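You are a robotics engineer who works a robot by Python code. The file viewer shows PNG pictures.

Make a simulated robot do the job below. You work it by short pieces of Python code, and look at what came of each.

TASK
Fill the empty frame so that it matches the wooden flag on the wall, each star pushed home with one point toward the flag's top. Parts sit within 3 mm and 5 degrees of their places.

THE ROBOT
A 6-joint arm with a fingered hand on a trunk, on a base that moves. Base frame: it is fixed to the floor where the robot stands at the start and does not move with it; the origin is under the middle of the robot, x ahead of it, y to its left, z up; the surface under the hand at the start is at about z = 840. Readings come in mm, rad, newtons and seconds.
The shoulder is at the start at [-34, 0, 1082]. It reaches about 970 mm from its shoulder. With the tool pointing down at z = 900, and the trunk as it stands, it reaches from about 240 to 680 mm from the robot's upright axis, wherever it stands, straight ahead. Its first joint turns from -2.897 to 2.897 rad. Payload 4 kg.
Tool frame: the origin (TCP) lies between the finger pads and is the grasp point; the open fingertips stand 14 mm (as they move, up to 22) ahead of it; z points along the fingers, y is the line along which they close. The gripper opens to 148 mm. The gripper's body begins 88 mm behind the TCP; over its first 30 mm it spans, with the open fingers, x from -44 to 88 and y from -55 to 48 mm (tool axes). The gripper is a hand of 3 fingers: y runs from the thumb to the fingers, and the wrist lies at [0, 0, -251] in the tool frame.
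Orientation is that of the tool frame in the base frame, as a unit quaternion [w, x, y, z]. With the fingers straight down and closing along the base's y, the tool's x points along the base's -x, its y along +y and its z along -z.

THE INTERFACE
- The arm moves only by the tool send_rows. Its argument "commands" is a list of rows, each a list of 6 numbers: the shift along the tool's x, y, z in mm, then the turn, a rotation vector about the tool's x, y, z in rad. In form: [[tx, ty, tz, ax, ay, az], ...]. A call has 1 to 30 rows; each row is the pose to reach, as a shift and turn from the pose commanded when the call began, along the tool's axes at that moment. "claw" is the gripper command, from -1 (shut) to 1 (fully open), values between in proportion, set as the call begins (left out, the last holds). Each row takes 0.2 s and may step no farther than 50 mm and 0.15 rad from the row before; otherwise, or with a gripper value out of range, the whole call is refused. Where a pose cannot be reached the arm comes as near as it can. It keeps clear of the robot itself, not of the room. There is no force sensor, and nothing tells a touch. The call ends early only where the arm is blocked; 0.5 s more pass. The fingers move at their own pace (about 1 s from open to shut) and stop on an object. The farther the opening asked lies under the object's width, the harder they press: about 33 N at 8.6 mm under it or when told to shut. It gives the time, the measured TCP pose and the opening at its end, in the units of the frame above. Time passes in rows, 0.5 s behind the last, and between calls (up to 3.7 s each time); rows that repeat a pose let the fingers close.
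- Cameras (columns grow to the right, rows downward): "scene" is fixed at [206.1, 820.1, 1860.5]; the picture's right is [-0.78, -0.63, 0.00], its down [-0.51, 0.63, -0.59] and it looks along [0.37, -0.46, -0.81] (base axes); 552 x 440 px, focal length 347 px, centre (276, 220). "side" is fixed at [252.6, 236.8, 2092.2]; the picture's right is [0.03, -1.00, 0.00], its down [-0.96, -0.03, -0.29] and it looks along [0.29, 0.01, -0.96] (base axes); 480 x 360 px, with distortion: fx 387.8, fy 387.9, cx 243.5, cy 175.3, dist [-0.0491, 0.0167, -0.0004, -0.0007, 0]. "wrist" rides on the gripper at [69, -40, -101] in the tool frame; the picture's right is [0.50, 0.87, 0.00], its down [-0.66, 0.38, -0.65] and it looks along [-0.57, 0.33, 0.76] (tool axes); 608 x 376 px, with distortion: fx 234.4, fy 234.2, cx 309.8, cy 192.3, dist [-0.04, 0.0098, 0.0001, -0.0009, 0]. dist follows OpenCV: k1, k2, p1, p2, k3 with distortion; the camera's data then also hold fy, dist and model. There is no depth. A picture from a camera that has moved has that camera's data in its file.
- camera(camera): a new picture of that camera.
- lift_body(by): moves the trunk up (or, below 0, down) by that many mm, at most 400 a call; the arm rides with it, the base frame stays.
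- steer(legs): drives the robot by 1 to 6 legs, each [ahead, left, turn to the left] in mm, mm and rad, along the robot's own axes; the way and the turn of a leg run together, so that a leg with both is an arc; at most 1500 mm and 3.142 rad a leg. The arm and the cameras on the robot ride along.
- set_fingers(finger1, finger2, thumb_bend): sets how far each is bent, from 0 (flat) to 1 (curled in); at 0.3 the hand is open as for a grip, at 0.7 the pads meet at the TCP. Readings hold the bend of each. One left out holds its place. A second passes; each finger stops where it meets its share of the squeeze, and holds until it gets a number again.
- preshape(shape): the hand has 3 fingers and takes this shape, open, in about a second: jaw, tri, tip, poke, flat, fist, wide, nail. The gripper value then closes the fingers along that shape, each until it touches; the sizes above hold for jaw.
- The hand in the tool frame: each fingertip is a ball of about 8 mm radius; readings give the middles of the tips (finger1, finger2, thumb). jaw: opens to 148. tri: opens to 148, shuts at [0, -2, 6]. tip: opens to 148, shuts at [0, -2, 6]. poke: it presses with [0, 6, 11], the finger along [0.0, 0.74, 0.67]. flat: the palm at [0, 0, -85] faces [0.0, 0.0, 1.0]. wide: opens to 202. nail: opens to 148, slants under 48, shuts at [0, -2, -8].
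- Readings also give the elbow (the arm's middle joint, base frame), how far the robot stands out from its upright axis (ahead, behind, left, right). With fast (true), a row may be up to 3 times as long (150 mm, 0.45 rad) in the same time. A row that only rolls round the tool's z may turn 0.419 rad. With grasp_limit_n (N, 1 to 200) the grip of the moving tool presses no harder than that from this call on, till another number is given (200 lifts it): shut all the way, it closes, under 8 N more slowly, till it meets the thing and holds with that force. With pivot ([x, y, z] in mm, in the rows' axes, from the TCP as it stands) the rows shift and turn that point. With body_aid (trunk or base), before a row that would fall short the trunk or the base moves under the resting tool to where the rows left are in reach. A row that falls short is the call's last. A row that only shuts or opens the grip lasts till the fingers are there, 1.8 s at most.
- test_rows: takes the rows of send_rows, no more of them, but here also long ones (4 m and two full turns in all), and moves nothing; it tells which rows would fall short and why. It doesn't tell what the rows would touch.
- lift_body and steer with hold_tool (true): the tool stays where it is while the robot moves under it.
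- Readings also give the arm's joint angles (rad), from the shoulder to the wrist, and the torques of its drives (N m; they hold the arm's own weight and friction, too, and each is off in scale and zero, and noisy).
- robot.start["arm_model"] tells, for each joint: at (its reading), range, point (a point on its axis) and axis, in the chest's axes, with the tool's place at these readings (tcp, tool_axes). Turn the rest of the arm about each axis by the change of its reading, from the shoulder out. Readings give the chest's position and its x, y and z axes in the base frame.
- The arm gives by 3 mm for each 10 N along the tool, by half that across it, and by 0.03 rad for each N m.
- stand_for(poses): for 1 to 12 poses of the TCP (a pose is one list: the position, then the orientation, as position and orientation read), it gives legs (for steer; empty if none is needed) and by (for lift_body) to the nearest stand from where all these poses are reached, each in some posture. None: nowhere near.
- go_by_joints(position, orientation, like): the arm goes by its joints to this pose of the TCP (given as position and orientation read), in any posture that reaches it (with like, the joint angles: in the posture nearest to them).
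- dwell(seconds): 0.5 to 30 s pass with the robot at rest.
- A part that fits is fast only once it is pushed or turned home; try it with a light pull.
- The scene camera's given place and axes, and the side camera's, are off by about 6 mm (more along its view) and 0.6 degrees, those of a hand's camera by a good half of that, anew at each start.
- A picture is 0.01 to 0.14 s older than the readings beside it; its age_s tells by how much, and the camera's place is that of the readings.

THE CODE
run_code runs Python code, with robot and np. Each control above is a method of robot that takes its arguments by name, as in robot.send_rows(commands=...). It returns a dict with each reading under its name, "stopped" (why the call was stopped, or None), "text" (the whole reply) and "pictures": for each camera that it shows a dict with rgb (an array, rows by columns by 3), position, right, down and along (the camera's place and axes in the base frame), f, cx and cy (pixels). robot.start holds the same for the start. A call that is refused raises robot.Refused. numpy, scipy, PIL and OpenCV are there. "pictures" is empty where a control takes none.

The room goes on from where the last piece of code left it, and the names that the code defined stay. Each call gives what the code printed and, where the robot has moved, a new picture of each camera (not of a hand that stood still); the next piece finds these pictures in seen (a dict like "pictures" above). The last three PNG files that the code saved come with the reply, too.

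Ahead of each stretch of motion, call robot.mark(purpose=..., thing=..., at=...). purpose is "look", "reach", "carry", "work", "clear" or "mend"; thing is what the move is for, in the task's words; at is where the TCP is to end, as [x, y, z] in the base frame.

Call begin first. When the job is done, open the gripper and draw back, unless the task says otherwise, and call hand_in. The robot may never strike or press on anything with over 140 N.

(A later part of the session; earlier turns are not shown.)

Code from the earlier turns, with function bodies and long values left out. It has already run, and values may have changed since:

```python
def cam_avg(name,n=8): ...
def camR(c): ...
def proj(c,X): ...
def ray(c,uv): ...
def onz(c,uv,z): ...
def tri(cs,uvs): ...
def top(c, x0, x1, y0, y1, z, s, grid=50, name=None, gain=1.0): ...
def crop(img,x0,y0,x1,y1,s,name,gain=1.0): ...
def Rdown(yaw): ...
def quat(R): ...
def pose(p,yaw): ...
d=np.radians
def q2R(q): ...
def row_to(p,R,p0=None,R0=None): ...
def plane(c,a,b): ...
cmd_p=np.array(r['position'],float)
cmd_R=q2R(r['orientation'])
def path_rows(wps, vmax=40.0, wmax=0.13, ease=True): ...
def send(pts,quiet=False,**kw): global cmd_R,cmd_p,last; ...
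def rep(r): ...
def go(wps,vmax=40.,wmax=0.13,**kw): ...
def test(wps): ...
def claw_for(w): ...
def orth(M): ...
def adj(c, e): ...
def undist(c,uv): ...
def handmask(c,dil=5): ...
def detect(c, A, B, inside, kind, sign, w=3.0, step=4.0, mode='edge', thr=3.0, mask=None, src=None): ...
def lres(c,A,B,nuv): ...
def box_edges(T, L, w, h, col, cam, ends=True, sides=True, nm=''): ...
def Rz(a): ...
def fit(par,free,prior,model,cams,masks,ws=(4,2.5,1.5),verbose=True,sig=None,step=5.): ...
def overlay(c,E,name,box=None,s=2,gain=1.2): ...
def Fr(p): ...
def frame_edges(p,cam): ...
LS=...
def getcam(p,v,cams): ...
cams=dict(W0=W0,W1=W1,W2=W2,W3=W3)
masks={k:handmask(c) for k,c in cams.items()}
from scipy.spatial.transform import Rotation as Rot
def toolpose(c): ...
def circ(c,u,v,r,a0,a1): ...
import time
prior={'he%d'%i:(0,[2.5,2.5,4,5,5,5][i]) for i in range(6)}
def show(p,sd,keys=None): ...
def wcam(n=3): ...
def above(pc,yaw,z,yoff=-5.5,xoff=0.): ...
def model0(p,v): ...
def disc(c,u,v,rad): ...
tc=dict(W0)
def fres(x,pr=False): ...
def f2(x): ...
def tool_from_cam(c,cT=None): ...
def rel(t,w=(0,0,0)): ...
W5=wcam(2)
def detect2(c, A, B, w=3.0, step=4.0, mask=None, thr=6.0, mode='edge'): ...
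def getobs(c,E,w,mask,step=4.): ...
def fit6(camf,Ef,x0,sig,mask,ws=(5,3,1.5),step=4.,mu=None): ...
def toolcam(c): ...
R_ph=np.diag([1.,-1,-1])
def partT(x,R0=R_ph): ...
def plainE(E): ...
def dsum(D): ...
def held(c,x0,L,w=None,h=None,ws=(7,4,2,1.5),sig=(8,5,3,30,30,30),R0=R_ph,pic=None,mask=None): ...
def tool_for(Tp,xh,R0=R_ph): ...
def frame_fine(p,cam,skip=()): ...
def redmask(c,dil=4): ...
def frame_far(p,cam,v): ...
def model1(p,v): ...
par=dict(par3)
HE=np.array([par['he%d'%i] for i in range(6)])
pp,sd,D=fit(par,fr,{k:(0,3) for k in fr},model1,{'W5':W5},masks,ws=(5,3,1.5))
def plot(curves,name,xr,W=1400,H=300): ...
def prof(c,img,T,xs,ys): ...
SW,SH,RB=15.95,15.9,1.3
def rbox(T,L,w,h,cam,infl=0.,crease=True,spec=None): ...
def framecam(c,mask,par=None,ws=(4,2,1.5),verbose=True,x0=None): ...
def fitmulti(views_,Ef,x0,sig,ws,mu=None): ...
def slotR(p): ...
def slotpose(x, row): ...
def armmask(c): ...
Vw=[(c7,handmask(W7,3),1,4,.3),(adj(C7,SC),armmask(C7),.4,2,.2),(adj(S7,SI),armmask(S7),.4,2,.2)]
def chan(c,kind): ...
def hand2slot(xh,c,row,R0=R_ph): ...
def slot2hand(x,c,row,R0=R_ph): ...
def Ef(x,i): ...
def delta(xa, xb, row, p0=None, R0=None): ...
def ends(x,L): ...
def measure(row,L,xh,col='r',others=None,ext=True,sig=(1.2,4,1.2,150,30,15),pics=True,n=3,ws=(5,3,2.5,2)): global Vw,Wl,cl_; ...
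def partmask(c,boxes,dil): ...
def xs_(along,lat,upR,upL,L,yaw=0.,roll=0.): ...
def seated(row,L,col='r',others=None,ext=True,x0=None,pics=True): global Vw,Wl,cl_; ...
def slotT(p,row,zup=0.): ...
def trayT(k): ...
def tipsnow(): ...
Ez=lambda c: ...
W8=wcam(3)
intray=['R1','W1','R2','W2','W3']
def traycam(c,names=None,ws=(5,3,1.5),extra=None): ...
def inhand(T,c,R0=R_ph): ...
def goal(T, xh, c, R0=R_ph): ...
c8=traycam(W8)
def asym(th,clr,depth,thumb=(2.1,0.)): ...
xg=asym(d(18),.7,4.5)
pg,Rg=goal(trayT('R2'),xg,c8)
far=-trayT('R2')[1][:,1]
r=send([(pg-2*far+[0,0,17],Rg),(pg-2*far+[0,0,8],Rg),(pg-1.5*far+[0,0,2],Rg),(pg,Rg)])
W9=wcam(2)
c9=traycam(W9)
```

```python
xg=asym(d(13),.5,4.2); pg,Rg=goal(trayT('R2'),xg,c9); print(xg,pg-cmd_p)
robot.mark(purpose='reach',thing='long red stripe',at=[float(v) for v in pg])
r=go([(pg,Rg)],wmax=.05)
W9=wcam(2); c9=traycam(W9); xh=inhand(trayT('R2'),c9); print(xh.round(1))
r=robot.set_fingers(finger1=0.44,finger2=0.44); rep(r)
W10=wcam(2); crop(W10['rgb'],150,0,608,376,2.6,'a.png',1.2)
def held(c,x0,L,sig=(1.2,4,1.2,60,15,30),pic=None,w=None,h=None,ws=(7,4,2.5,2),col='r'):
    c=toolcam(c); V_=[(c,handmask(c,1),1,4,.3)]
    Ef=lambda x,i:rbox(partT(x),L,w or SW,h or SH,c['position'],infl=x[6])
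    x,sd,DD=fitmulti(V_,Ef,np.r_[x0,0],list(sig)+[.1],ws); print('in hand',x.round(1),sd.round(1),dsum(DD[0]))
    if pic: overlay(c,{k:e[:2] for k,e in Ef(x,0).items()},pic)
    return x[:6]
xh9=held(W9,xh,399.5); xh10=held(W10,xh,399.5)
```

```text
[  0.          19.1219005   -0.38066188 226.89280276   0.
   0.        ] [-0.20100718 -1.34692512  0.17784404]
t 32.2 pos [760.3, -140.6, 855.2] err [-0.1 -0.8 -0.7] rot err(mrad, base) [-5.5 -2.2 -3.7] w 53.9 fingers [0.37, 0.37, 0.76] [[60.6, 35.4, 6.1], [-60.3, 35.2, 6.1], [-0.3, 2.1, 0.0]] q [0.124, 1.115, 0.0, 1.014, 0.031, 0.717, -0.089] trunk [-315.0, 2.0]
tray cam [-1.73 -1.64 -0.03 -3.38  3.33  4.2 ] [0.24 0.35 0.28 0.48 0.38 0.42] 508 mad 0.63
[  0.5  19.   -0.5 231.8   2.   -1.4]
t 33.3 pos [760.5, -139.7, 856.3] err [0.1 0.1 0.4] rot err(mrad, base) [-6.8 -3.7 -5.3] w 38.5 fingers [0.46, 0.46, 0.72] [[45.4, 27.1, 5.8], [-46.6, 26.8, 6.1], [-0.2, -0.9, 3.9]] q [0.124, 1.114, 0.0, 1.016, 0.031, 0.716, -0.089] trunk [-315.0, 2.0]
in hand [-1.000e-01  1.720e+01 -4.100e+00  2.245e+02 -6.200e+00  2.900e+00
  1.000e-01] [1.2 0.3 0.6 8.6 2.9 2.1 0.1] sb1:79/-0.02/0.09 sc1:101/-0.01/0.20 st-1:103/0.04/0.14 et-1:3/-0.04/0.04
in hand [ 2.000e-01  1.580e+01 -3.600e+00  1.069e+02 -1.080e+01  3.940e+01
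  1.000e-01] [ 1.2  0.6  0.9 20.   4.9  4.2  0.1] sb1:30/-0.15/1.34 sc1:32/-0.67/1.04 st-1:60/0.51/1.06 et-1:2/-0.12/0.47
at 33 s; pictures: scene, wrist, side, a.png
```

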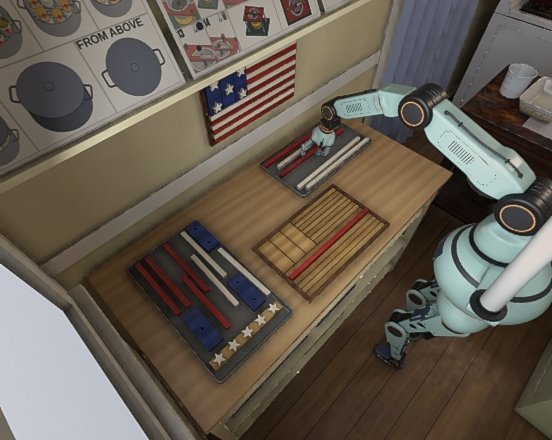

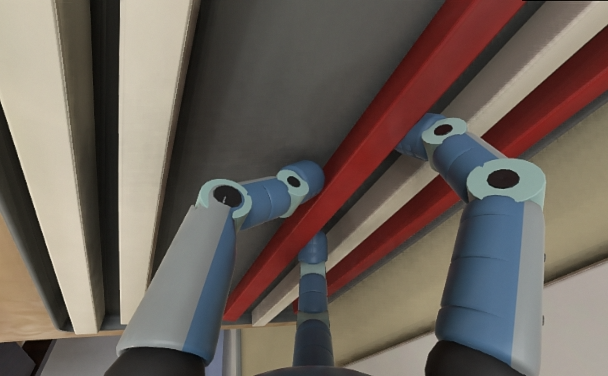

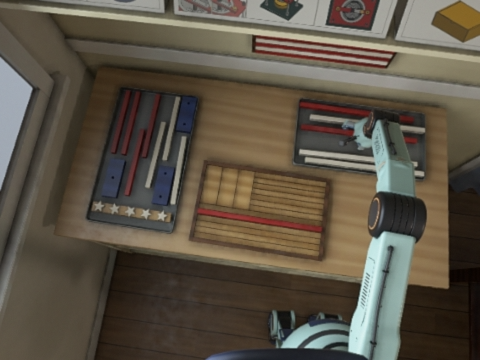

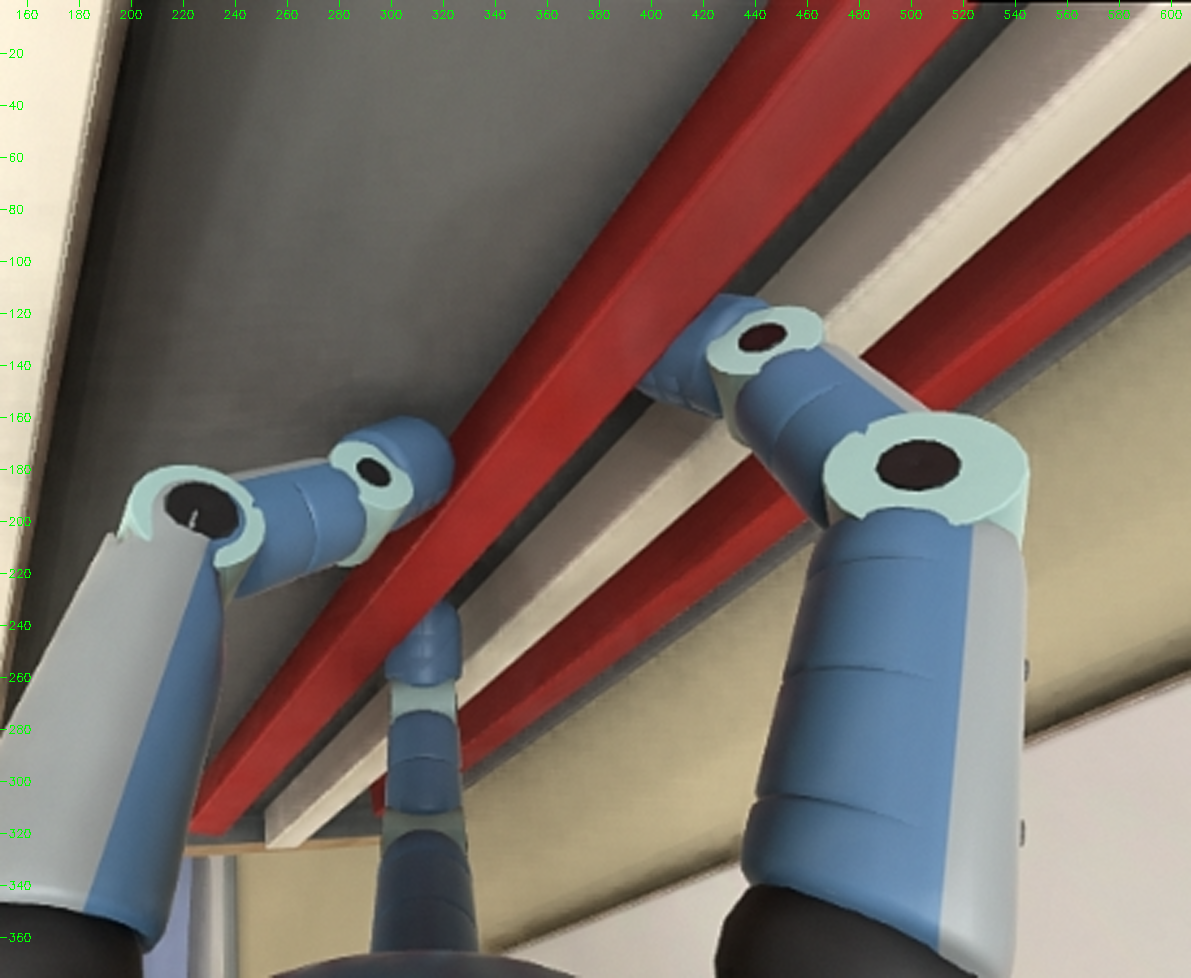

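```python
for nm,c in (('W8',W8),('W9',W9)):
    cams[nm]=c; masks[nm]=handmask(c)
    for i in range(6): par[nm+'_%d'%i]=0.
for i in range(6): par['W5_%d'%i]=pp['W5_%d'%i]
par.update(rb=1.3,sw=16.,sh=16.9,zt=par['zt']+.4,pxb=0.)
def model2(p,v):
    global RB
    c=getcam(p,v,cams); E={}; RB=p['rb']
    if v=='W7': return c,frame_fine(p,c['position'])
    if v in('W0','W1','W2','S0','C0'): E.update(frame_far(p,c['position'],v))
    for k in LS:
        if v in('W8','W9') and k=='R3': continue
        far=v in('W0','W1','W2','S0','C0')
        T=(np.array([p[k+'x'],p[k+'y'],p['zt']]),Rz(d(p[k+'a'])))
        B=rbox(T,p['LL'],p['sw'],p['sh'],c['position'],infl=(p['ib'+v[0]+k[0]] if far else 0),crease=False,spec=('f' if k[0]=='R' else 'lum',1))
        for a,b in B.items():
            if a[1]=='b' and (a[0]=='e' or (far and k not in('R3','R2'))): continue
            if k[0]=='W' and a[1]=='b' and k!='W1' and v in('W3','W4','W5'): continue
            E[k+a]=b
    return c,E
for a in 'WSC':
    for b in 'RW': par['ib'+a+b]=0.; prior['ib'+a+b]=(0,1)
free=['fx','fy','fz','fa','Lf','c1','c2','c3','t','hr','rw','rh','g','sw','sh','rb','zt','LL','gbW','gbS','gbC']+['ib'+a+b for a in 'WSC' for b in 'RW']+[k+s for k in LS for s in 'xya']+[n+'%d'%i for n in('he','si','sc') for i in range(6)]+['pt']
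prior['rb']=(1.3,.3)
for v in ('W0','W1','W2','W3','W4','W5','W7','W8','W9'):
    for i in range(6):
        k=v+'_%d'%i; free.append(k); prior[k]=(0,.8 if i<3 else 2.)
t0=time.time()
par4,sd,D=fit(par,free,prior,model2,cams,masks,ws=(4,2),step=10); show(par4,sd); print(time.time()-t0)
for v in ('W5','W9'): print(v,dsum({k[1]:D[k] for k in D if k[0]==v}))
```

```text
W0 257 mad px 0.08; W1 279 mad px 0.07; W2 270 mad px 0.09; W3 249 mad px 0.11; W4 280 mad px 0.14; W7 371 mad px 0.12; S0 275 mad px 0.14; C0 218 mad px 0.09; W5 252 mad px 0.21; W8 242 mad px 0.16; W9 242 mad px 0.59; 
fx 649.46(0.95), fy 372.60(1.04), fz 849.27(0.91), fa -123.76(1.59), Lf 400.05(0.81), c1 53.87(0.45), c2 108.03(0.44), c3 161.97(0.49), t 2.32(0.04), hr 3.86(0.09), rw 12.60(0.11), rh 7.27(0.14), g 0.98(0.06), sw 15.71(0.06), sh 17.30(0.19), rb 0.77(0.18), zt 860.15(0.81), LL 400.21(0.73), gbW 0.49(0.13), gbS 0.69(0.28), gbC 0.15(0.30), ibWR -0.45(0.08), ibWW -0.07(0.11), ibSR -1.07(0.18), ibSW -0.73(0.25), ibCR -1.20(0.23), ibCW -0.73(0.30), R1x 857.89(0.71), R1y -138.94(0.79), R1a -96.68(0.11), W1x 814.26(0.63), W1y -173.78(0.73), W1a -95.52(0.10), R2x 778.73(0.58), R2y -142.09(0.66), R2a -95.62(0.10), R3x 736.58(0.54), R3y -131.36(0.63), R3a -90.94(0.10), W2x 686.70(0.50), W2y -134.32(0.61), W2a -94.73(0.10), W3x 656.48(0.50), W3y -154.46(0.62), W3a -95.71(0.10), he0 -0.63(0.50), he1 -2.02(0.60), he2 4.84(0.61), he3 -0.49(0.86), he4 -2.62(1.33), he5 7.19(1.33), si0 0.06(3.54), si1 -1.71(3.96), si2 3.27(2.30), si3 -7.74(3.10), si4 -0.38(2.70), si5 2.24(1.59), sc0 2.24(2.74), sc1 -6.78(2.82), sc2 3.84(2.69), sc3 2.34(2.15), sc4 0.47(1.93), sc5 -0.93(1.86), pt 18.96(0.03), W0_0 -0.15(0.55), W0_1 -0.08(0.53), W0_2 -0.81(0.47), W0_3 -0.28(1.08), W0_4 -2.32(1.12), W0_5 0.14(0.91), W1_0 0.41(0.57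), W1_1 -0.09(0.57), W1_2 1.21(0.50), W1_3 2.27(1.12), W1_4 -0.33(1.11), W1_5 -0.04(0.88), W2_0 -0.53(0.58), W2_1 -0.41(0.56), W2_2 -0.94(0.48), W2_3 1.84(1.11), W2_4 -0.50(1.15), W2_5 1.02(0.86), W3_0 0.90(0.43), W3_1 0.52(0.47), W3_2 0.54(0.41), W3_3 0.75(1.22), W3_4 1.06(1.08), W3_5 -1.84(0.98), W4_0 0.90(0.41), W4_1 0.31(0.45), W4_2 -0.62(0.40), W4_3 0.26(1.11), W4_4 0.03(0.99), W4_5 -0.95(0.91), W5_0 -0.63(0.41), W5_1 0.22(0.44), W5_2 -0.26(0.41), W5_3 0.92(0.96), W5_4 -0.07(0.90), W5_5 -2.69(0.87), W7_0 0.22(0.60), W7_1 0.87(0.59), W7_2 -0.37(0.48), W7_3 -2.50(0.93), W7_4 -0.61(0.93), W7_5 0.30(0.92), W8_0 -0.72(0.44), W8_1 -1.14(0.49), W8_2 0.17(0.45), W8_3 0.77(1.08), W8_4 0.51(0.98), W8_5 0.34(0.92), W9_0 -0.33(0.42), W9_1 -0.99(0.48), W9_2 -0.11(0.45), W9_3 -2.96(0.95), W9_4 1.16(0.88), W9_5 3.55(0.86)
122.72464537620544
W5 R1st1:15/-0.04/0.06 R1sb-1:17/0.07/0.10 W1st1:23/-0.14/0.04 W1sb-1:33/-0.16/0.05 W1et1:2/-0.00/0.06 R2st1:35/0.20/0.07 R2sb-1:30/0.09/0.09 R2et1:2/-0.06/0.16 R3st1:34/0.15/0.08 R3sb-1:29/-0.12/0.11 R3et1:1/0.09/0.00 W2st-1:16/-0.23/0.09 W3st-1:15/0.09/0.11
W9 R1st1:21/0.06/0.04 R1sb-1:25/-0.38/0.96 W1st1:31/0.35/0.09 W1sb-1:32/0.56/0.06 W1et1:2/-0.24/0.11 R2st1:36/-0.54/0.16 R2sb-1:29/-0.92/0.22 R2et1:2/-0.05/0.05 W2sb1:15/0.08/0.10 W2st-1:14/0.38/0.15 W3sb1:15/-0.26/0.14 W3st-1:20/-0.05/0.23
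at 33 s; pictures: none, as the robot has not moved
```

```python
par=dict(par4); HE=np.array([par['he%d'%i] for i in range(6)]); cT=adj(tc,HE)
SI=np.array([par['si%d'%i] for i in range(6)]); SC=np.array([par['sc%d'%i] for i in range(6)])
SW,SH,RB,UP0=15.75,17.2,0.8,0.; LLONG=400.2
def traycam(c,names=None,ws=(5,3,1.5)):
    c0=adj(c,HE); E={}
    for k in names or intray:
        B=rbox((np.array([par[k+'x'],par[k+'y'],par['zt']]),Rz(d(par[k+'a']))),LLONG,SW,SH,c0['position'],crease=False,spec=('f' if k[0]=='R' else 'lum',1))
        E.update({k+a:b for a,b in B.items() if not(a[1]=='b' and a[0]=='e')})
    x,sd,D=fit6(lambda x:adj(c0,x),lambda x:E,np.zeros(6),[1,1,1,3,3,3],handmask(c),ws,step=6)
    a=np.concatenate(list(D.values())); print('tray cam',x.round(2),sd.round(2),len(a),'mad %.2f'%(1.48*np.median(abs(a))))
    return adj(c0,x)
c9=traycam(W9,['R1','W1','W2','W3']); xh=inhand(trayT('R2'),c9); print(xh.round(1)); xh9=held(W9,xh,LLONG)
W10=wcam(3); c10=traycam(W10,['R1','W1','W2','W3']); print(inhand(trayT('R2'),c10).round(1))
xh10=held(W10,[0,14,0,190,0,0],LLONG,pic='a.png',ws=(12,7,4,2.5,2)); print(tipsnow().round(1))
```

```text
tray cam [-0.26 -0.02  0.16 -0.53  0.35  0.95] [0.29 0.46 0.37 0.53 0.34 0.46] 275 mad 0.22
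[  1.2  18.4  -1.  226.6   1.8  -1.5]
in hand [  0.4  17.9  -2.7 185.1 -15.    7.3  -0. ] [1.2 0.4 0.6 8.3 3.  2.2 0.1] sb1:79/0.06/0.13 sc1:102/-0.02/0.16 st-1:101/-0.07/0.24 et-1:3/-0.09/0.12
tray cam [-0.05  0.04  0.58 -0.42  2.63  2.33] [0.28 0.45 0.37 0.52 0.33 0.45] 290 mad 0.18
[  0.8  18.3  -0.  229.1   1.8  -1.6]
in hand [ -0.7  13.7  -2.   80.  -15.9   9.7   0. ] [1.2 0.3 0.6 8.9 3.2 2.  0.1] sb1:76/0.06/0.17 sc1:100/-0.05/0.30 st-1:99/-0.01/0.27 et-1:3/-0.51/1.03
[[ 44.6  26.6   7. ]
 [-46.8  26.4   6.9]
 [ -0.3  -1.2   3.8]]
at 33 s; pictures: scene, wrist, side, a.png
```

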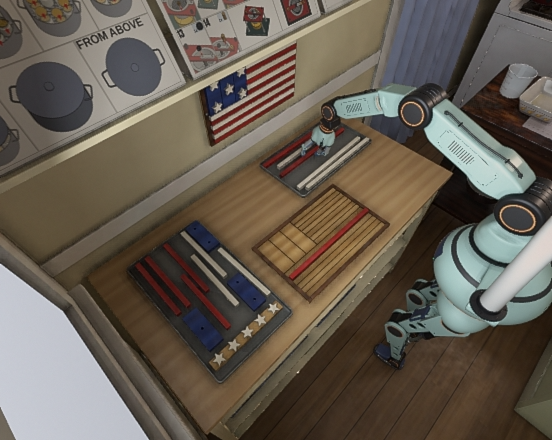

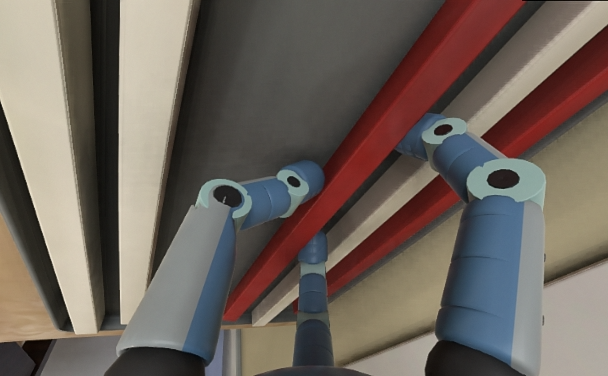

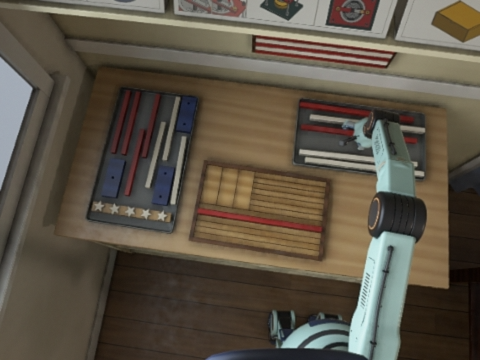

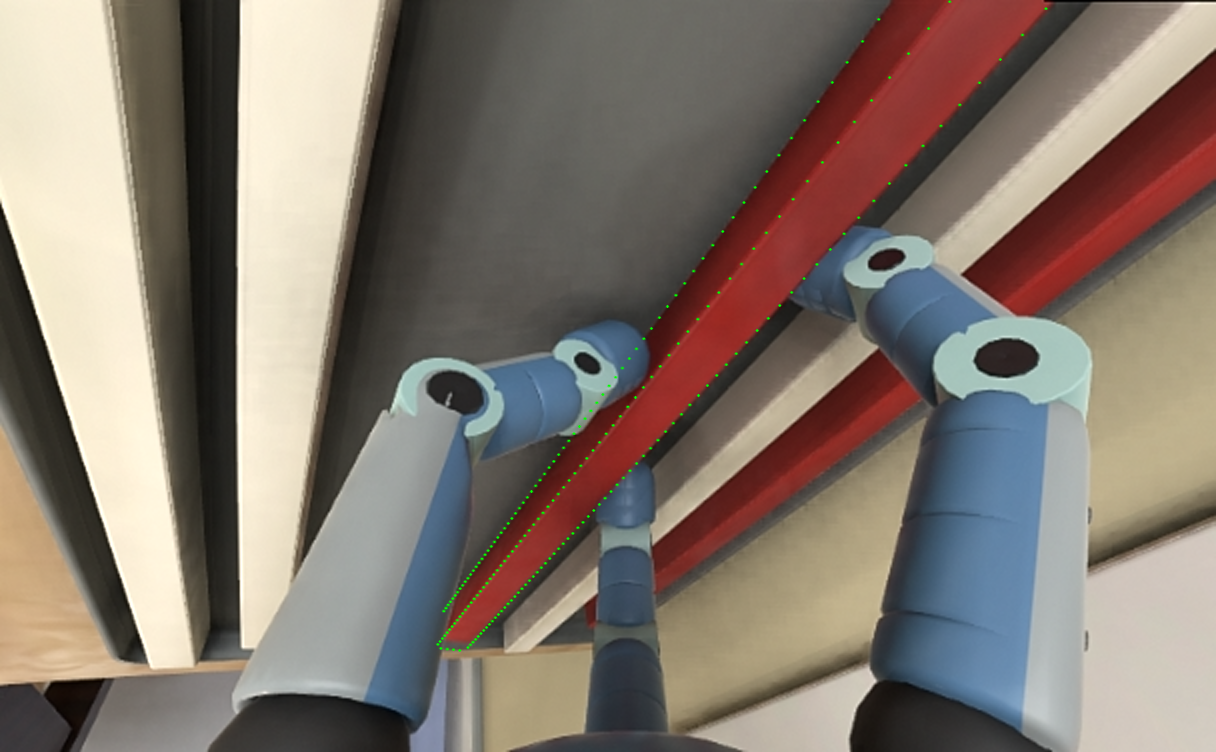

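```python
def wedges(T,L,cam,infl,col,w=None,h=None,bottom=True):
    E=rbox(T,L,w or SW,h or SH,cam,infl=infl)
    for k in list(E):
        if k[0]=='e':
            if k[1]=='t': E[k]=E[k][:3]+({'r':'f','w':'w','b':'blue'}[col],1)
            else: del E[k]
        elif k[1]=='b' and not bottom: del E[k]
    return E
def held(c,x0,L,sig=(1.2,4,1.2,60,15,30),pic=None,w=None,h=None,ws=(7,4,2.5,2),col='r'):
    c=toolcam(c); V_=[(c,handmask(c,1),1,4,.3)]
    Ef=lambda x,i:wedges(partT(x),L,c['position'],x[6],col,w,h)
    x,sd,DD=fitmulti(V_,Ef,np.r_[x0,0],list(sig)+[.1],ws); print('in hand',x.round(1),sd.round(1),dsum(DD[0]))
    if pic: overlay(c,{k:e[:2] for k,e in Ef(x,0).items()},pic)
    return x[:6]
np.set_printoptions(suppress=True,linewidth=170)
xh9=held(W9,xh,LLONG)
xh10=held(W10,[1,14,-1,100,0,0],LLONG,pic='a.png')
```

```text
in hand [  1.3  18.7  -1.2 187.1   2.1  -3.8   0. ] [1.2 0.4 0.6 8.4 2.9 2.1 0.1] sb1:77/0.00/0.10 sc1:101/-0.03/0.21 st-1:101/0.02/0.14 et-1:3/0.05/0.29
in hand [ 1.  14.1 -1.2 78.3 -2.   2.   0. ] [1.2 0.3 0.6 8.8 3.1 1.9 0.1] sb1:76/0.01/0.06 sc1:100/-0.02/0.32 st-1:101/0.04/0.25 et-1:3/-0.01/0.10
at 33 s; pictures: a.png
```

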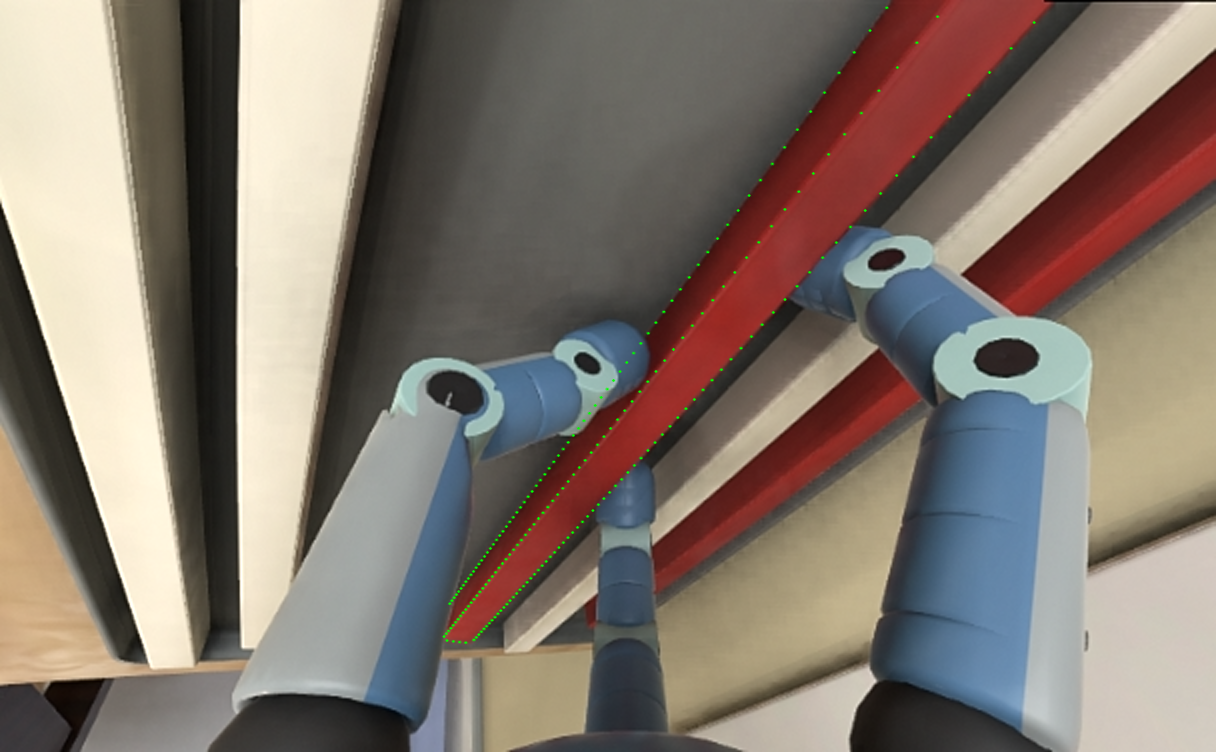

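```python
CR=[0.29,0.29]
def rbox(T,L,w,h,cam,infl=0.,crease=True,spec=None):
    p,R=T; f=lambda x,y,z:p+R@np.array([x,y,z]); E={}; cl=R.T@(cam-p); r=RB
    def pair(ax,half,other,tag):
        F=(lambda a,b,z:f(a,b,z)) if ax==1 else (lambda a,b,z:f(b,a,z)); m=other
        for s in (1,-1):
            slope=(s*cl[ax]-half)/cl[2]; top=slope<=0
            ce=np.array([half-r,-r if top else -h+r]); v=np.array([s*cl[ax],cl[2]])-ce; v/=np.linalg.norm(v); n=np.array([v[1],-v[0]])
            q=ce+(r+infl)*n; ins=-(s*R[:,ax]*n[0]+R[:,2]*n[1])
            E[tag+('t' if top else 'b')+'%d'%s]=(F(-m,s*q[0],q[1]),F(m,s*q[0],q[1]),ins)+(spec or (None,1))
            if crease and slope>0.1:
                E[tag+'c%d'%s]=(F(-m,s*(half-CR[0]),-CR[1]),F(m,s*(half-CR[0]),-CR[1]),ins,None,1)
    pair(1,w/2,L/2-5,'s'); pair(0,L/2,w/2-3,'e'); return E
c5=getcam(par,'W5',cams); c8=getcam(par,'W8',cams)
for CR in ([.23,.23],[.23,.8]):
    for Wx,c,k in((W5,c5,'R3'),(W8,c8,'R2'),(W9,c9,'R2')):
        t=inhand(trayT(k),c); x=held(Wx,t,LLONG); print('   diff',(x-t).round(1))
CR=[.23,.8]
xh=held(W10,xh10,LLONG)
def carry(row,L,xh,first,upR=9.,slope=40.,along=3.5,sag=(0.3,.8,1.6),h=44):
    x=xs_(along,0,upR,upR+slope*L/1e3,L); p,R=tool_for(slotpose(x,row),xh); p=p+np.array(sag)
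    p0=cmd_p.copy(); u=p-p0; u[2]=0; u/=np.linalg.norm(u)
    wp=[(p0+[0,0,14],cmd_R,7),(p0+u*8+[0,0,36],cmd_R,16),(p0+u*55+[0,0,h+6],cmd_R,30),(p-u*40+[0,0,26],R,40),(p-u*4+[0,0,12],R,25),(p,R,7)]
    return wp
wp=carry(11,LLONG,xh,None); test(wp)
robot.mark(purpose='carry',thing='long red stripe',at=[float(v) for v in wp[-1][0]-[0,0,16]])
r=go(wp)
placed={9:'r'}
def rowL(row): return LLONG if row>=8 else LSHORT
def placedboxes(): return [(slotpose(np.zeros(6),k),rowL(k),SW,SH) for k in placed]
def measure(row,xh,col='r',ext=True,sig=(1.2,4,1.2,100,30,15),pics=True,n=3,ws=(5,3,2.5,2),bottom=True):
    global Vw,Wl,cl_
    L=rowL(row); Wl=wcam(n); hm=handmask(Wl,1); c0=adj(Wl,HE)
    x0=hand2slot(xh,c0,row)
    m=handmask(Wl)|partmask(c0,[(slotpose(x0,row),L,SW,SH)]+placedboxes(),7)
    c=framecam(Wl,m); cl_=c
    mu=hand2slot(xh,c,row); Vw=[(c,hm,1,4,.3)]
    def Ef(x,i):
        if i==0: return wedges(slotpose(x,row),L,c['position'],x[6],col,bottom=bottom)
        return rbox(slotpose(x,row),L,SW,SH,Vw[i][0]['position'],infl=x[6+i],crease=False,spec=('f' if col=='r' else 'w',1))
    x,sd,DD=fitmulti(Vw,Ef,np.r_[mu,0,-1,-.5],list(sig)+[.1,1,1],ws)
    print('wrist:',ends(x,L),'| sd',sd[:6].round(1),'| hand',slot2hand(x,c,row).round(1)); print('    ',dsum(DD[0]))
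    if pics: overlay(c,{k:e[:2] for k,e in Ef(x,0).items()},'a.png',box=(150,0,520,345),s=3)
    if ext:
        S,C=cam_avg('side',4),cam_avg('scene',4); Vw+=[(adj(C,SC),armmask(C),.4,2,.2),(adj(S,SI),armmask(S),.4,2,.2)]
        x2,sd,DD=fitmulti(Vw,Ef,x,list(sig)+[.1,1,1],(3,2.5,2),mu=np.r_[mu,0,-1,-.5]); print('all:  ',ends(x2,L),x2[6:].round(1))
    return x[:6]
xc=measure(11,xh)
```

```text
in hand [ 0.4 -7.6  4.1 14.3 -9.3  2.8 -0.1] [1.2 0.2 0.7 9.3 3.6 1.3 0.1] sb1:79/0.00/0.09 sc1:88/0.14/0.33 st-1:94/-0.06/0.34 et-1:3/0.00/0.13
   diff [ 0.3  0.5  1.7  8.8 -9.9  2.1]
in hand [ -0.1   1.3  36.5 307.7  -0.4   3.9   0. ] [ 1.2  0.3  0.9 10.3  9.3  4.6  0.1] sb1:52/-0.00/0.06 sc1:56/-0.02/0.24 st-1:66/-0.01/0.10
   diff [  0.   -0.4  -0.2 -20.5  -2.4   1.3]
in hand [  1.3  18.7  -1.2 187.1   2.1  -3.8   0. ] [1.2 0.4 0.6 8.4 2.9 2.1 0.1] sb1:77/0.00/0.10 sc1:101/-0.03/0.21 st-1:101/0.02/0.14 et-1:3/0.05/0.29
   diff [  0.1   0.3  -0.2 -39.5   0.3  -2.3]
in hand [  0.4  -7.4   4.3  24.8 -10.8   3.2  -0.1] [1.2 0.2 0.7 9.8 3.6 1.3 0.1] sb1:79/0.00/0.09 sc1:87/0.17/0.31 st-1:94/-0.09/0.36 et-1:3/0.03/0.22
   diff [  0.3   0.6   2.   19.4 -11.4   2.6]
in hand [ -0.1   1.5  36.8 331.2  -1.3   4.5  -0. ] [ 1.2  0.3  0.9 10.7  9.2  4.7  0.1] sb1:52/0.01/0.06 sc1:56/0.03/0.24 st-1:66/-0.02/0.12
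   diff [-0.  -0.1  0.2  3.1 -3.3  1.9]
in hand [  1.3  19.   -1.  215.7   1.4  -3.4   0. ] [1.2 0.4 0.6 8.7 2.9 2.2 0.1] sb1:77/-0.00/0.10 sc1:101/-0.01/0.20 st-1:101/0.01/0.13 et-1:3/0.04/0.09
   diff [  0.1   0.6   0.  -10.9  -0.4  -1.9]
in hand [ 1.  14.4 -1.  99.9 -3.1  2.7 -0. ] [1.2 0.3 0.6 9.2 3.1 1.9 0.1] sb1:76/0.01/0.06 sc1:99/0.02/0.30 st-1:99/0.01/0.27 et-1:3/-0.01/0.01
every row is in reach
t 37.7 pos [412.6, 202.0, 880.8] err [-1.1 -1.8 -1.8] rot err(mrad, base) [-1.5 -0.8 -0.4] w 45.1 fingers [0.42, 0.42, 0.76] [[53.1, 29.9, 5.8], [-51.8, 28.2, 6.6], [-1.0, 1.6, 1.3]] q [-0.62, 0.579, 0.0, 2.173, -0.319, 0.237, 1.005] trunk [-315.0, 2.0]
frame cam [ 1.67  0.35  0.5   0.07 -0.02  1.53] [0.08 0.15 0.1  0.46 0.49 0.39] 475 mad 0.11
wrist: right end: lat 0.29 up 12.81 | left end: lat -6.47 up 22.39 | along 3.41 roll 44 | sd [1.2 0.4 0.6 9.4 3.  2.3] | hand [  1.   16.2  -0.7 143.3 -18.5  17.2]
     sb1:77/0.01/0.17 sc1:99/0.09/0.47 st-1:92/0.01/0.15 et-1:3/-0.02/0.11
all:   right end: lat 0.27 up 12.76 | left end: lat -6.78 up 21.96 | along 3.45 roll 43 [ 0.  -1.2 -0.4]
at 38 s; pictures: scene, wrist, side, a.png
```

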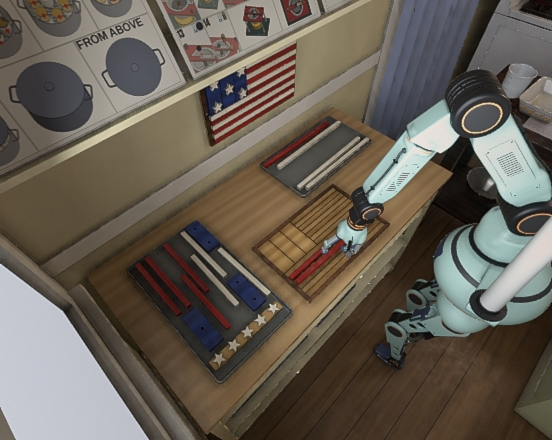

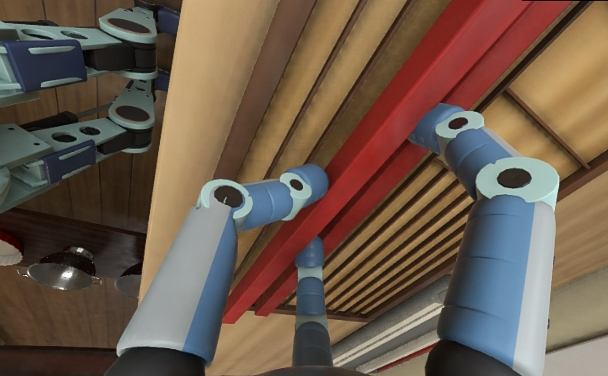

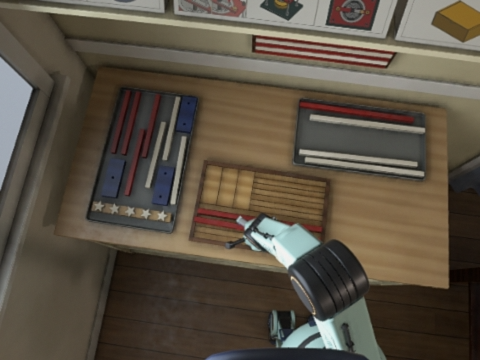

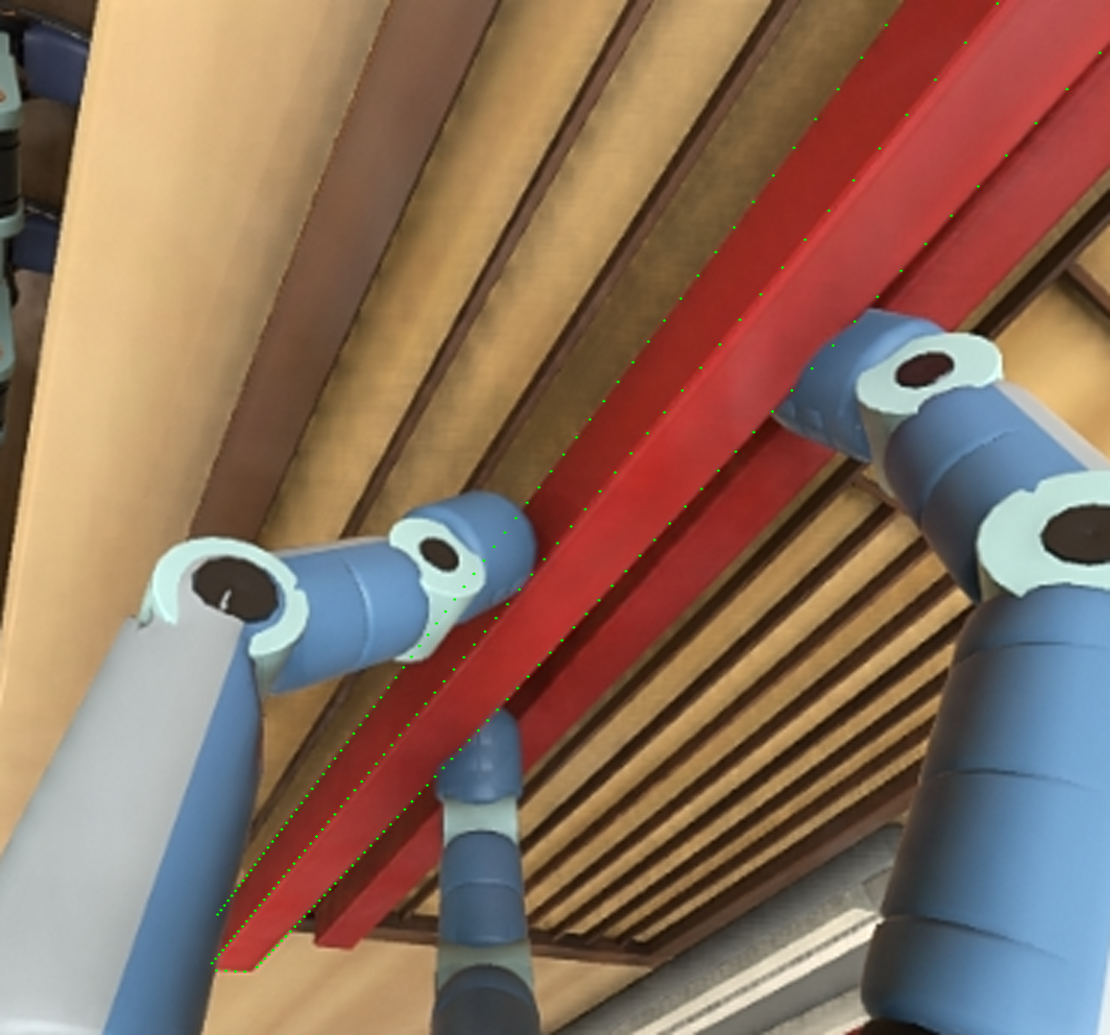

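```python
def step(row,xa,seq,**kw):
    return send([delta(xa,x,row) for x in seq],**kw)
def lin(xa,xb,n): return [xa+(xb-xa)*k/n for k in range(1,n+1)]
xa=xc.copy(); xh=slot2hand(xa,cl_,11); L=LLONG
r=step(11,xa,lin(xa,xs_(3,0,6.5,21,L),3))
xc=measure(11,xh)
```

```text
t 38.7 pos [410.7, 203.9, 876.3] err [ 0.   0.4 -1.7] rot err(mrad, base) [0.8 2.6 3.1] w 45.1 fingers [0.42, 0.42, 0.76] [[53.1, 29.9, 5.8], [-51.8, 28.2, 6.6], [-1.0, 1.6, 1.3]] q [-0.63, 0.581, 0.0, 2.211, -0.552, 0.173, 1.225] trunk [-315.0, 2.0]
frame cam [ 0.28 -0.01  0.15  0.98 -0.19  0.05] [0.08 0.16 0.1  0.49 0.49 0.4 ] 465 mad 0.12
wrist: right end: lat -1.54 up 6.34 | left end: lat 0.37 up 21.11 | along 3.01 roll 6 | sd [1.2 0.4 0.6 9.8 2.9 2.3] | hand [  0.9  16.2  -0.8 146.6 -18.   17.2]
     sb1:75/0.00/0.18 sc1:101/0.19/0.70 st-1:93/0.02/0.09 et-1:3/0.03/0.09
all:   right end: lat -1.46 up 6.47 | left end: lat -0.19 up 20.44 | along 3.54 roll 8 [ 0.  -0.8 -0. ]
at 39 s; pictures: scene, wrist, side, a.png
```

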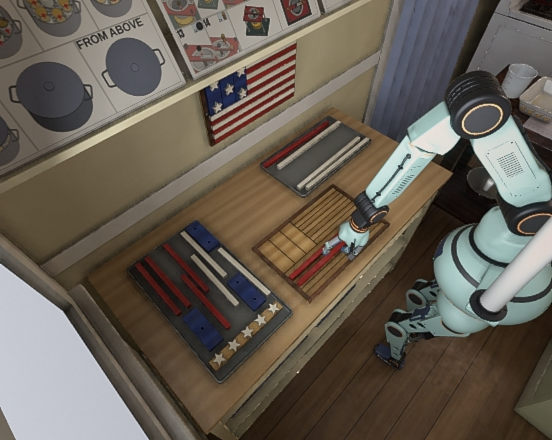

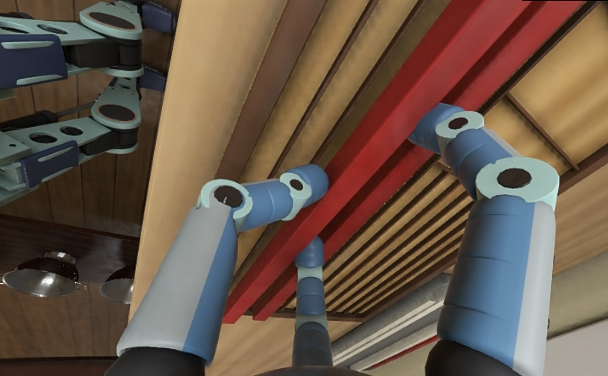

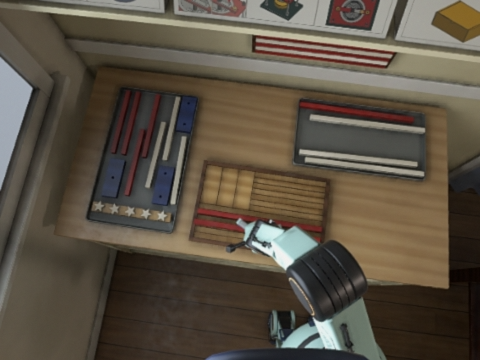

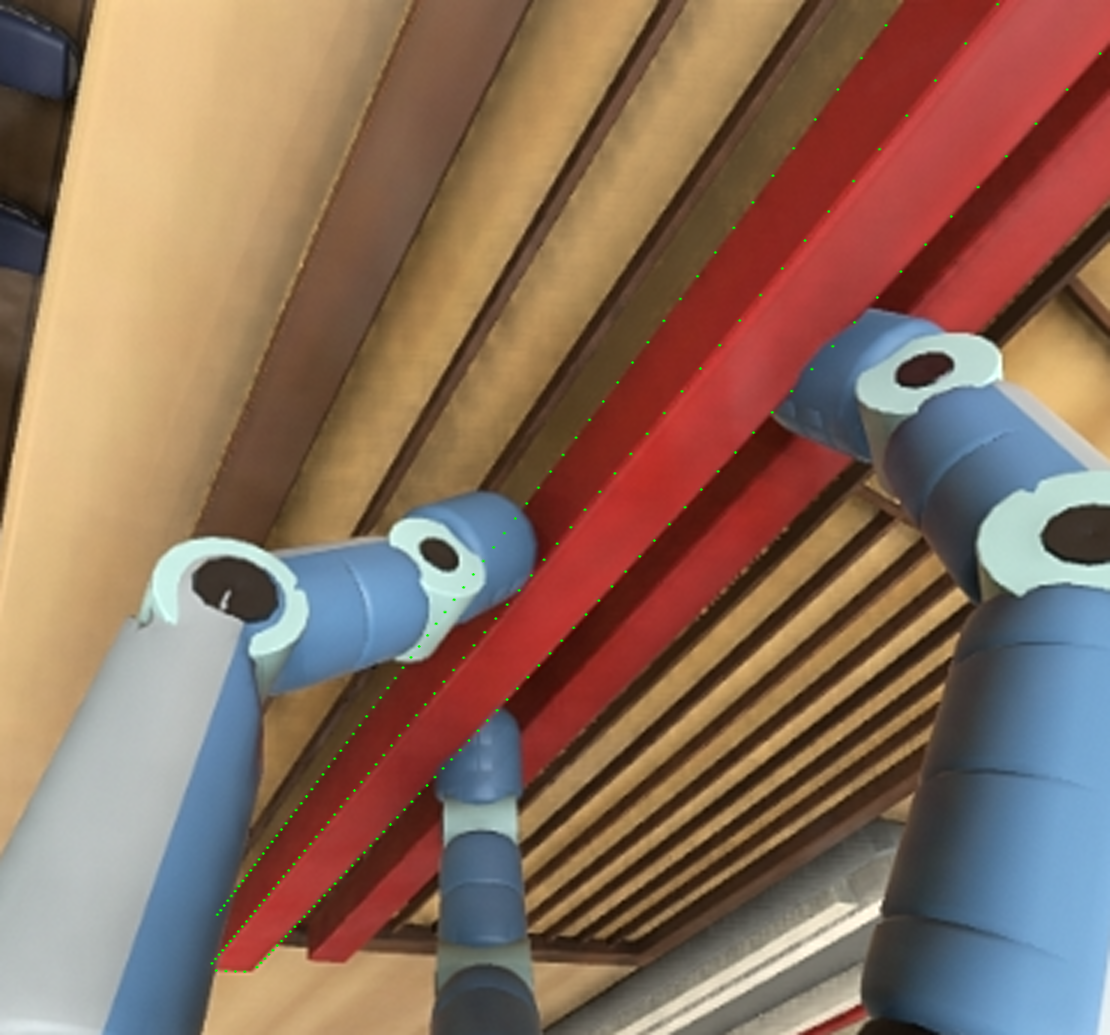

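```python
xa=xc.copy(); xa[5]=4.0; xa[1]=-.7; xa[0]=3.2; xh=slot2hand(xc,cl_,11)
r=step(11,xa,[xs_(3,0,5.8,20,L),xs_(3,0,4.5,18.5,L),xs_(2.5,0,1.5,15.5,L)])
xc=measure(11,xh)
```

```text
t 39.6 pos [410.3, 202.4, 871.0] err [ 0.4 -0.6 -1.7] rot err(mrad, base) [-0.6  1.3  1. ] w 45.1 fingers [0.42, 0.42, 0.76] [[53.1, 29.9, 5.8], [-51.8, 28.2, 6.6], [-1.0, 1.6, 1.3]] q [-0.634, 0.595, 0.0, 2.215, -0.661, 0.157, 1.344] trunk [-315.0, 2.0]
frame cam [0.94 0.05 0.14 0.43 0.15 0.54] [0.08 0.16 0.11 0.5  0.5  0.41] 436 mad 0.13
wrist: right end: lat -0.08 up 1.17 | left end: lat -0.24 up 15.19 | along 2.45 roll 28 | sd [1.2 0.4 0.6 9.9 2.9 2.4] | hand [  0.9  16.6  -0.5 175.2 -18.8  18.2]
     sb1:76/0.03/0.18 sc1:100/-0.01/0.38 st-1:92/-0.00/0.10 et-1:3/-0.01/0.00
all:   right end: lat -0.01 up 1.17 | left end: lat -0.40 up 15.06 | along 2.53 roll 27 [-0.  -1.1 -0.1]
at 40 s; pictures: scene, wrist, side, a.png
```

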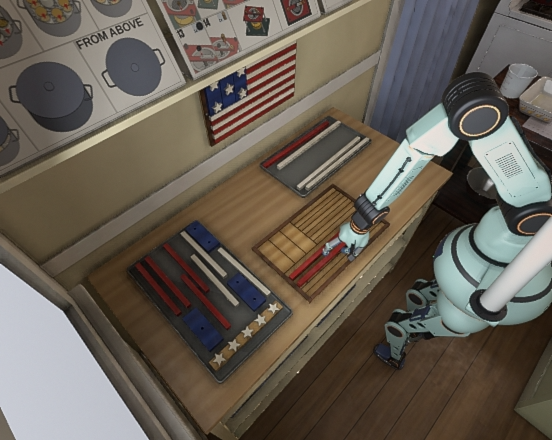

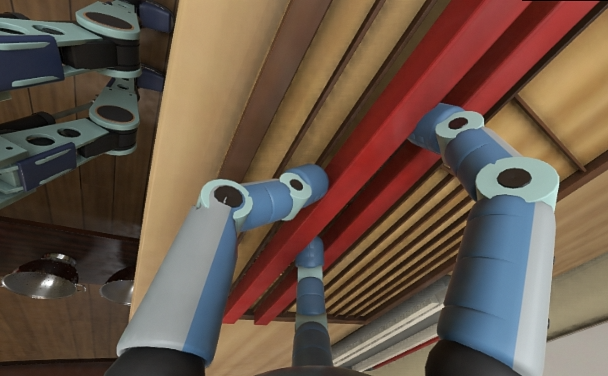

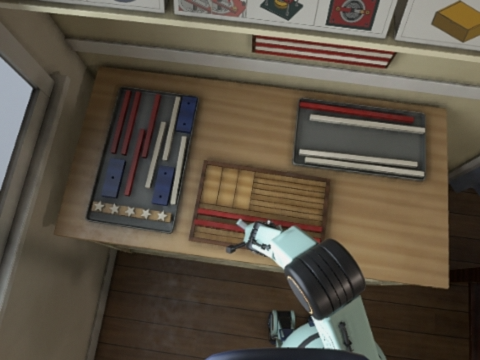

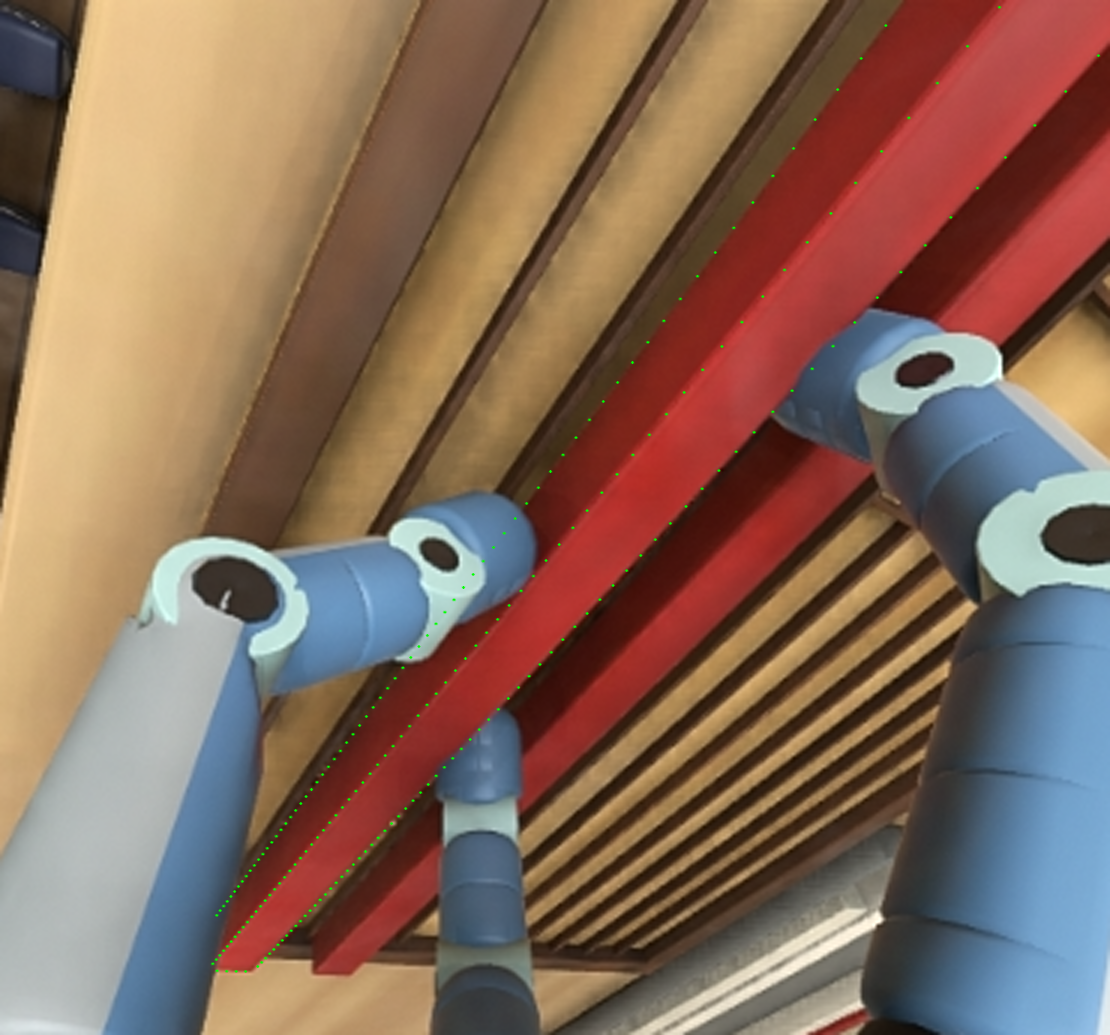

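```python
xa=xc.copy(); xa[3]=15; xh=slot2hand(xc,cl_,11)
seq=[xs_(.8,0,1,13,L),xs_(-.3,0,1,10,L),xs_(-.4,0,1,7,L),xs_(-.4,0,1,4,L),xs_(-.4,0,1,1.5,L)]
r=step(11,xa,seq)
xc=measure(11,xh,bottom=False,ext=False,sig=(1.2,1,.6,10,15,15))
robot.mark(purpose='clear',thing='long red stripe',at=[float(v) for v in cmd_p+[0,0,30]])
r=robot.set_fingers(finger1=0.35,finger2=0.35); rep(r)
def seated(row,col='r',ext=True,x0=None,pics=True):
    global Vw,Wl,cl_
    L=rowL(row); Wl=wcam(3); hm=handmask(Wl,1); c0=adj(Wl,HE); x0=np.zeros(6) if x0 is None else np.array(x0,float)
    m=handmask(Wl)|partmask(c0,[(slotpose(x0,row),L,SW,SH)]+placedboxes(),7)
    c=framecam(Wl,m); cl_=c; Vw=[(c,hm,1,4,.3)]
    def Ef(x,i):
        if i==0: return wedges(slotpose(x,row),L,c['position'],x[6],col,bottom=False)
        E=rbox(slotpose(x,row),L,SW,SH,Vw[i][0]['position'],infl=x[6+i],crease=False,spec=('f' if col=='r' else 'w',1))
        return {k:e for k,e in E.items() if k[1]!='b' or k[0]=='s'}
    sig=[.6,.6,3,30,15,3,.1,1,1]
    x,sd,DD=fitmulti(Vw,Ef,np.r_[x0,0,-1,-.4],sig,(4,3,2))
    print('wrist:',ends(x,L),'| sd',sd[:6].round(1)); print('    ',dsum(DD[0]))
    if pics: overlay(c,{k:e[:2] for k,e in Ef(np.zeros(9),0).items()},'a.png',box=(150,0,520,345),s=3)
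    if ext:
        S,C=cam_avg('side',4),cam_avg('scene',4); Vw+=[(adj(C,SC),armmask(C),.4,2,.2),(adj(S,SI),armmask(S),.4,2,.2)]
        x2,sd,DD=fitmulti(Vw,Ef,x,sig,(3,2.5,2),mu=np.r_[x0,0,-1,-.4]); print('all:  ',ends(x2,L),x2[6:].round(1))
    return x[:6]
xs=seated(11)
```

```text
t 41.1 pos [410.7, 200.0, 865.8] err [ 1.3 -0.1  0.3] rot err(mrad, base) [ 5.3 -0.5  3.8] w 45.1 fingers [0.42, 0.42, 0.76] [[53.1, 29.9, 5.8], [-51.8, 28.2, 6.6], [-1.0, 1.6, 1.3]] q [-0.651, 0.614, 0.0, 2.213, -0.874, 0.176, 1.566] trunk [-315.0, 2.0]
frame cam [ 0.47 -0.08  0.38 -0.4  -0.51 -2.13] [0.08 0.16 0.11 0.5  0.52 0.42] 384 mad 0.16
wrist: right end: lat 0.59 up 0.60 | left end: lat -0.40 up 1.70 | along -0.16 roll 14 | sd [1.2 0.4 0.5 8.7 3.  3. ] | hand [  1.   16.6  -0.2 179.5 -21.   20.9]
     sc1:101/0.09/0.37 st-1:95/-0.02/0.14 et-1:3/-0.00/0.12
t 42.1 pos [410.5, 200.0, 866.0] err [ 1.1 -0.1  0.5] rot err(mrad, base) [ 5.2 -3.4  3.8] w 56.9 fingers [0.35, 0.35, 0.75] [[63.2, 36.3, 5.5], [-64.2, 34.2, 6.2], [-0.6, 1.3, 0.1]] q [-0.651, 0.614, 0.0, 2.215, -0.874, 0.176, 1.566] trunk [-315.0, 2.0]
frame cam [ 0.4  -0.03  0.28 -0.58 -0.54 -2.01] [0.08 0.17 0.11 0.5  0.52 0.43] 377 mad 0.15
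wrist: right end: lat -1.10 up 0.68 | left end: lat -0.40 up 0.56 | along 0.12 roll 58 | sd [ 0.6  0.4  0.5 14.4  2.4  2.3]
     sc1:99/0.13/0.14 st-1:105/-0.01/0.18 et-1:3/0.09/0.27
all:   right end: lat -1.22 up 0.58 | left end: lat -1.82 up -1.09 | along 0.17 roll 35 [-0.1 -0.5 -0.1]
at 42 s; pictures: scene, wrist, side, a.png
```

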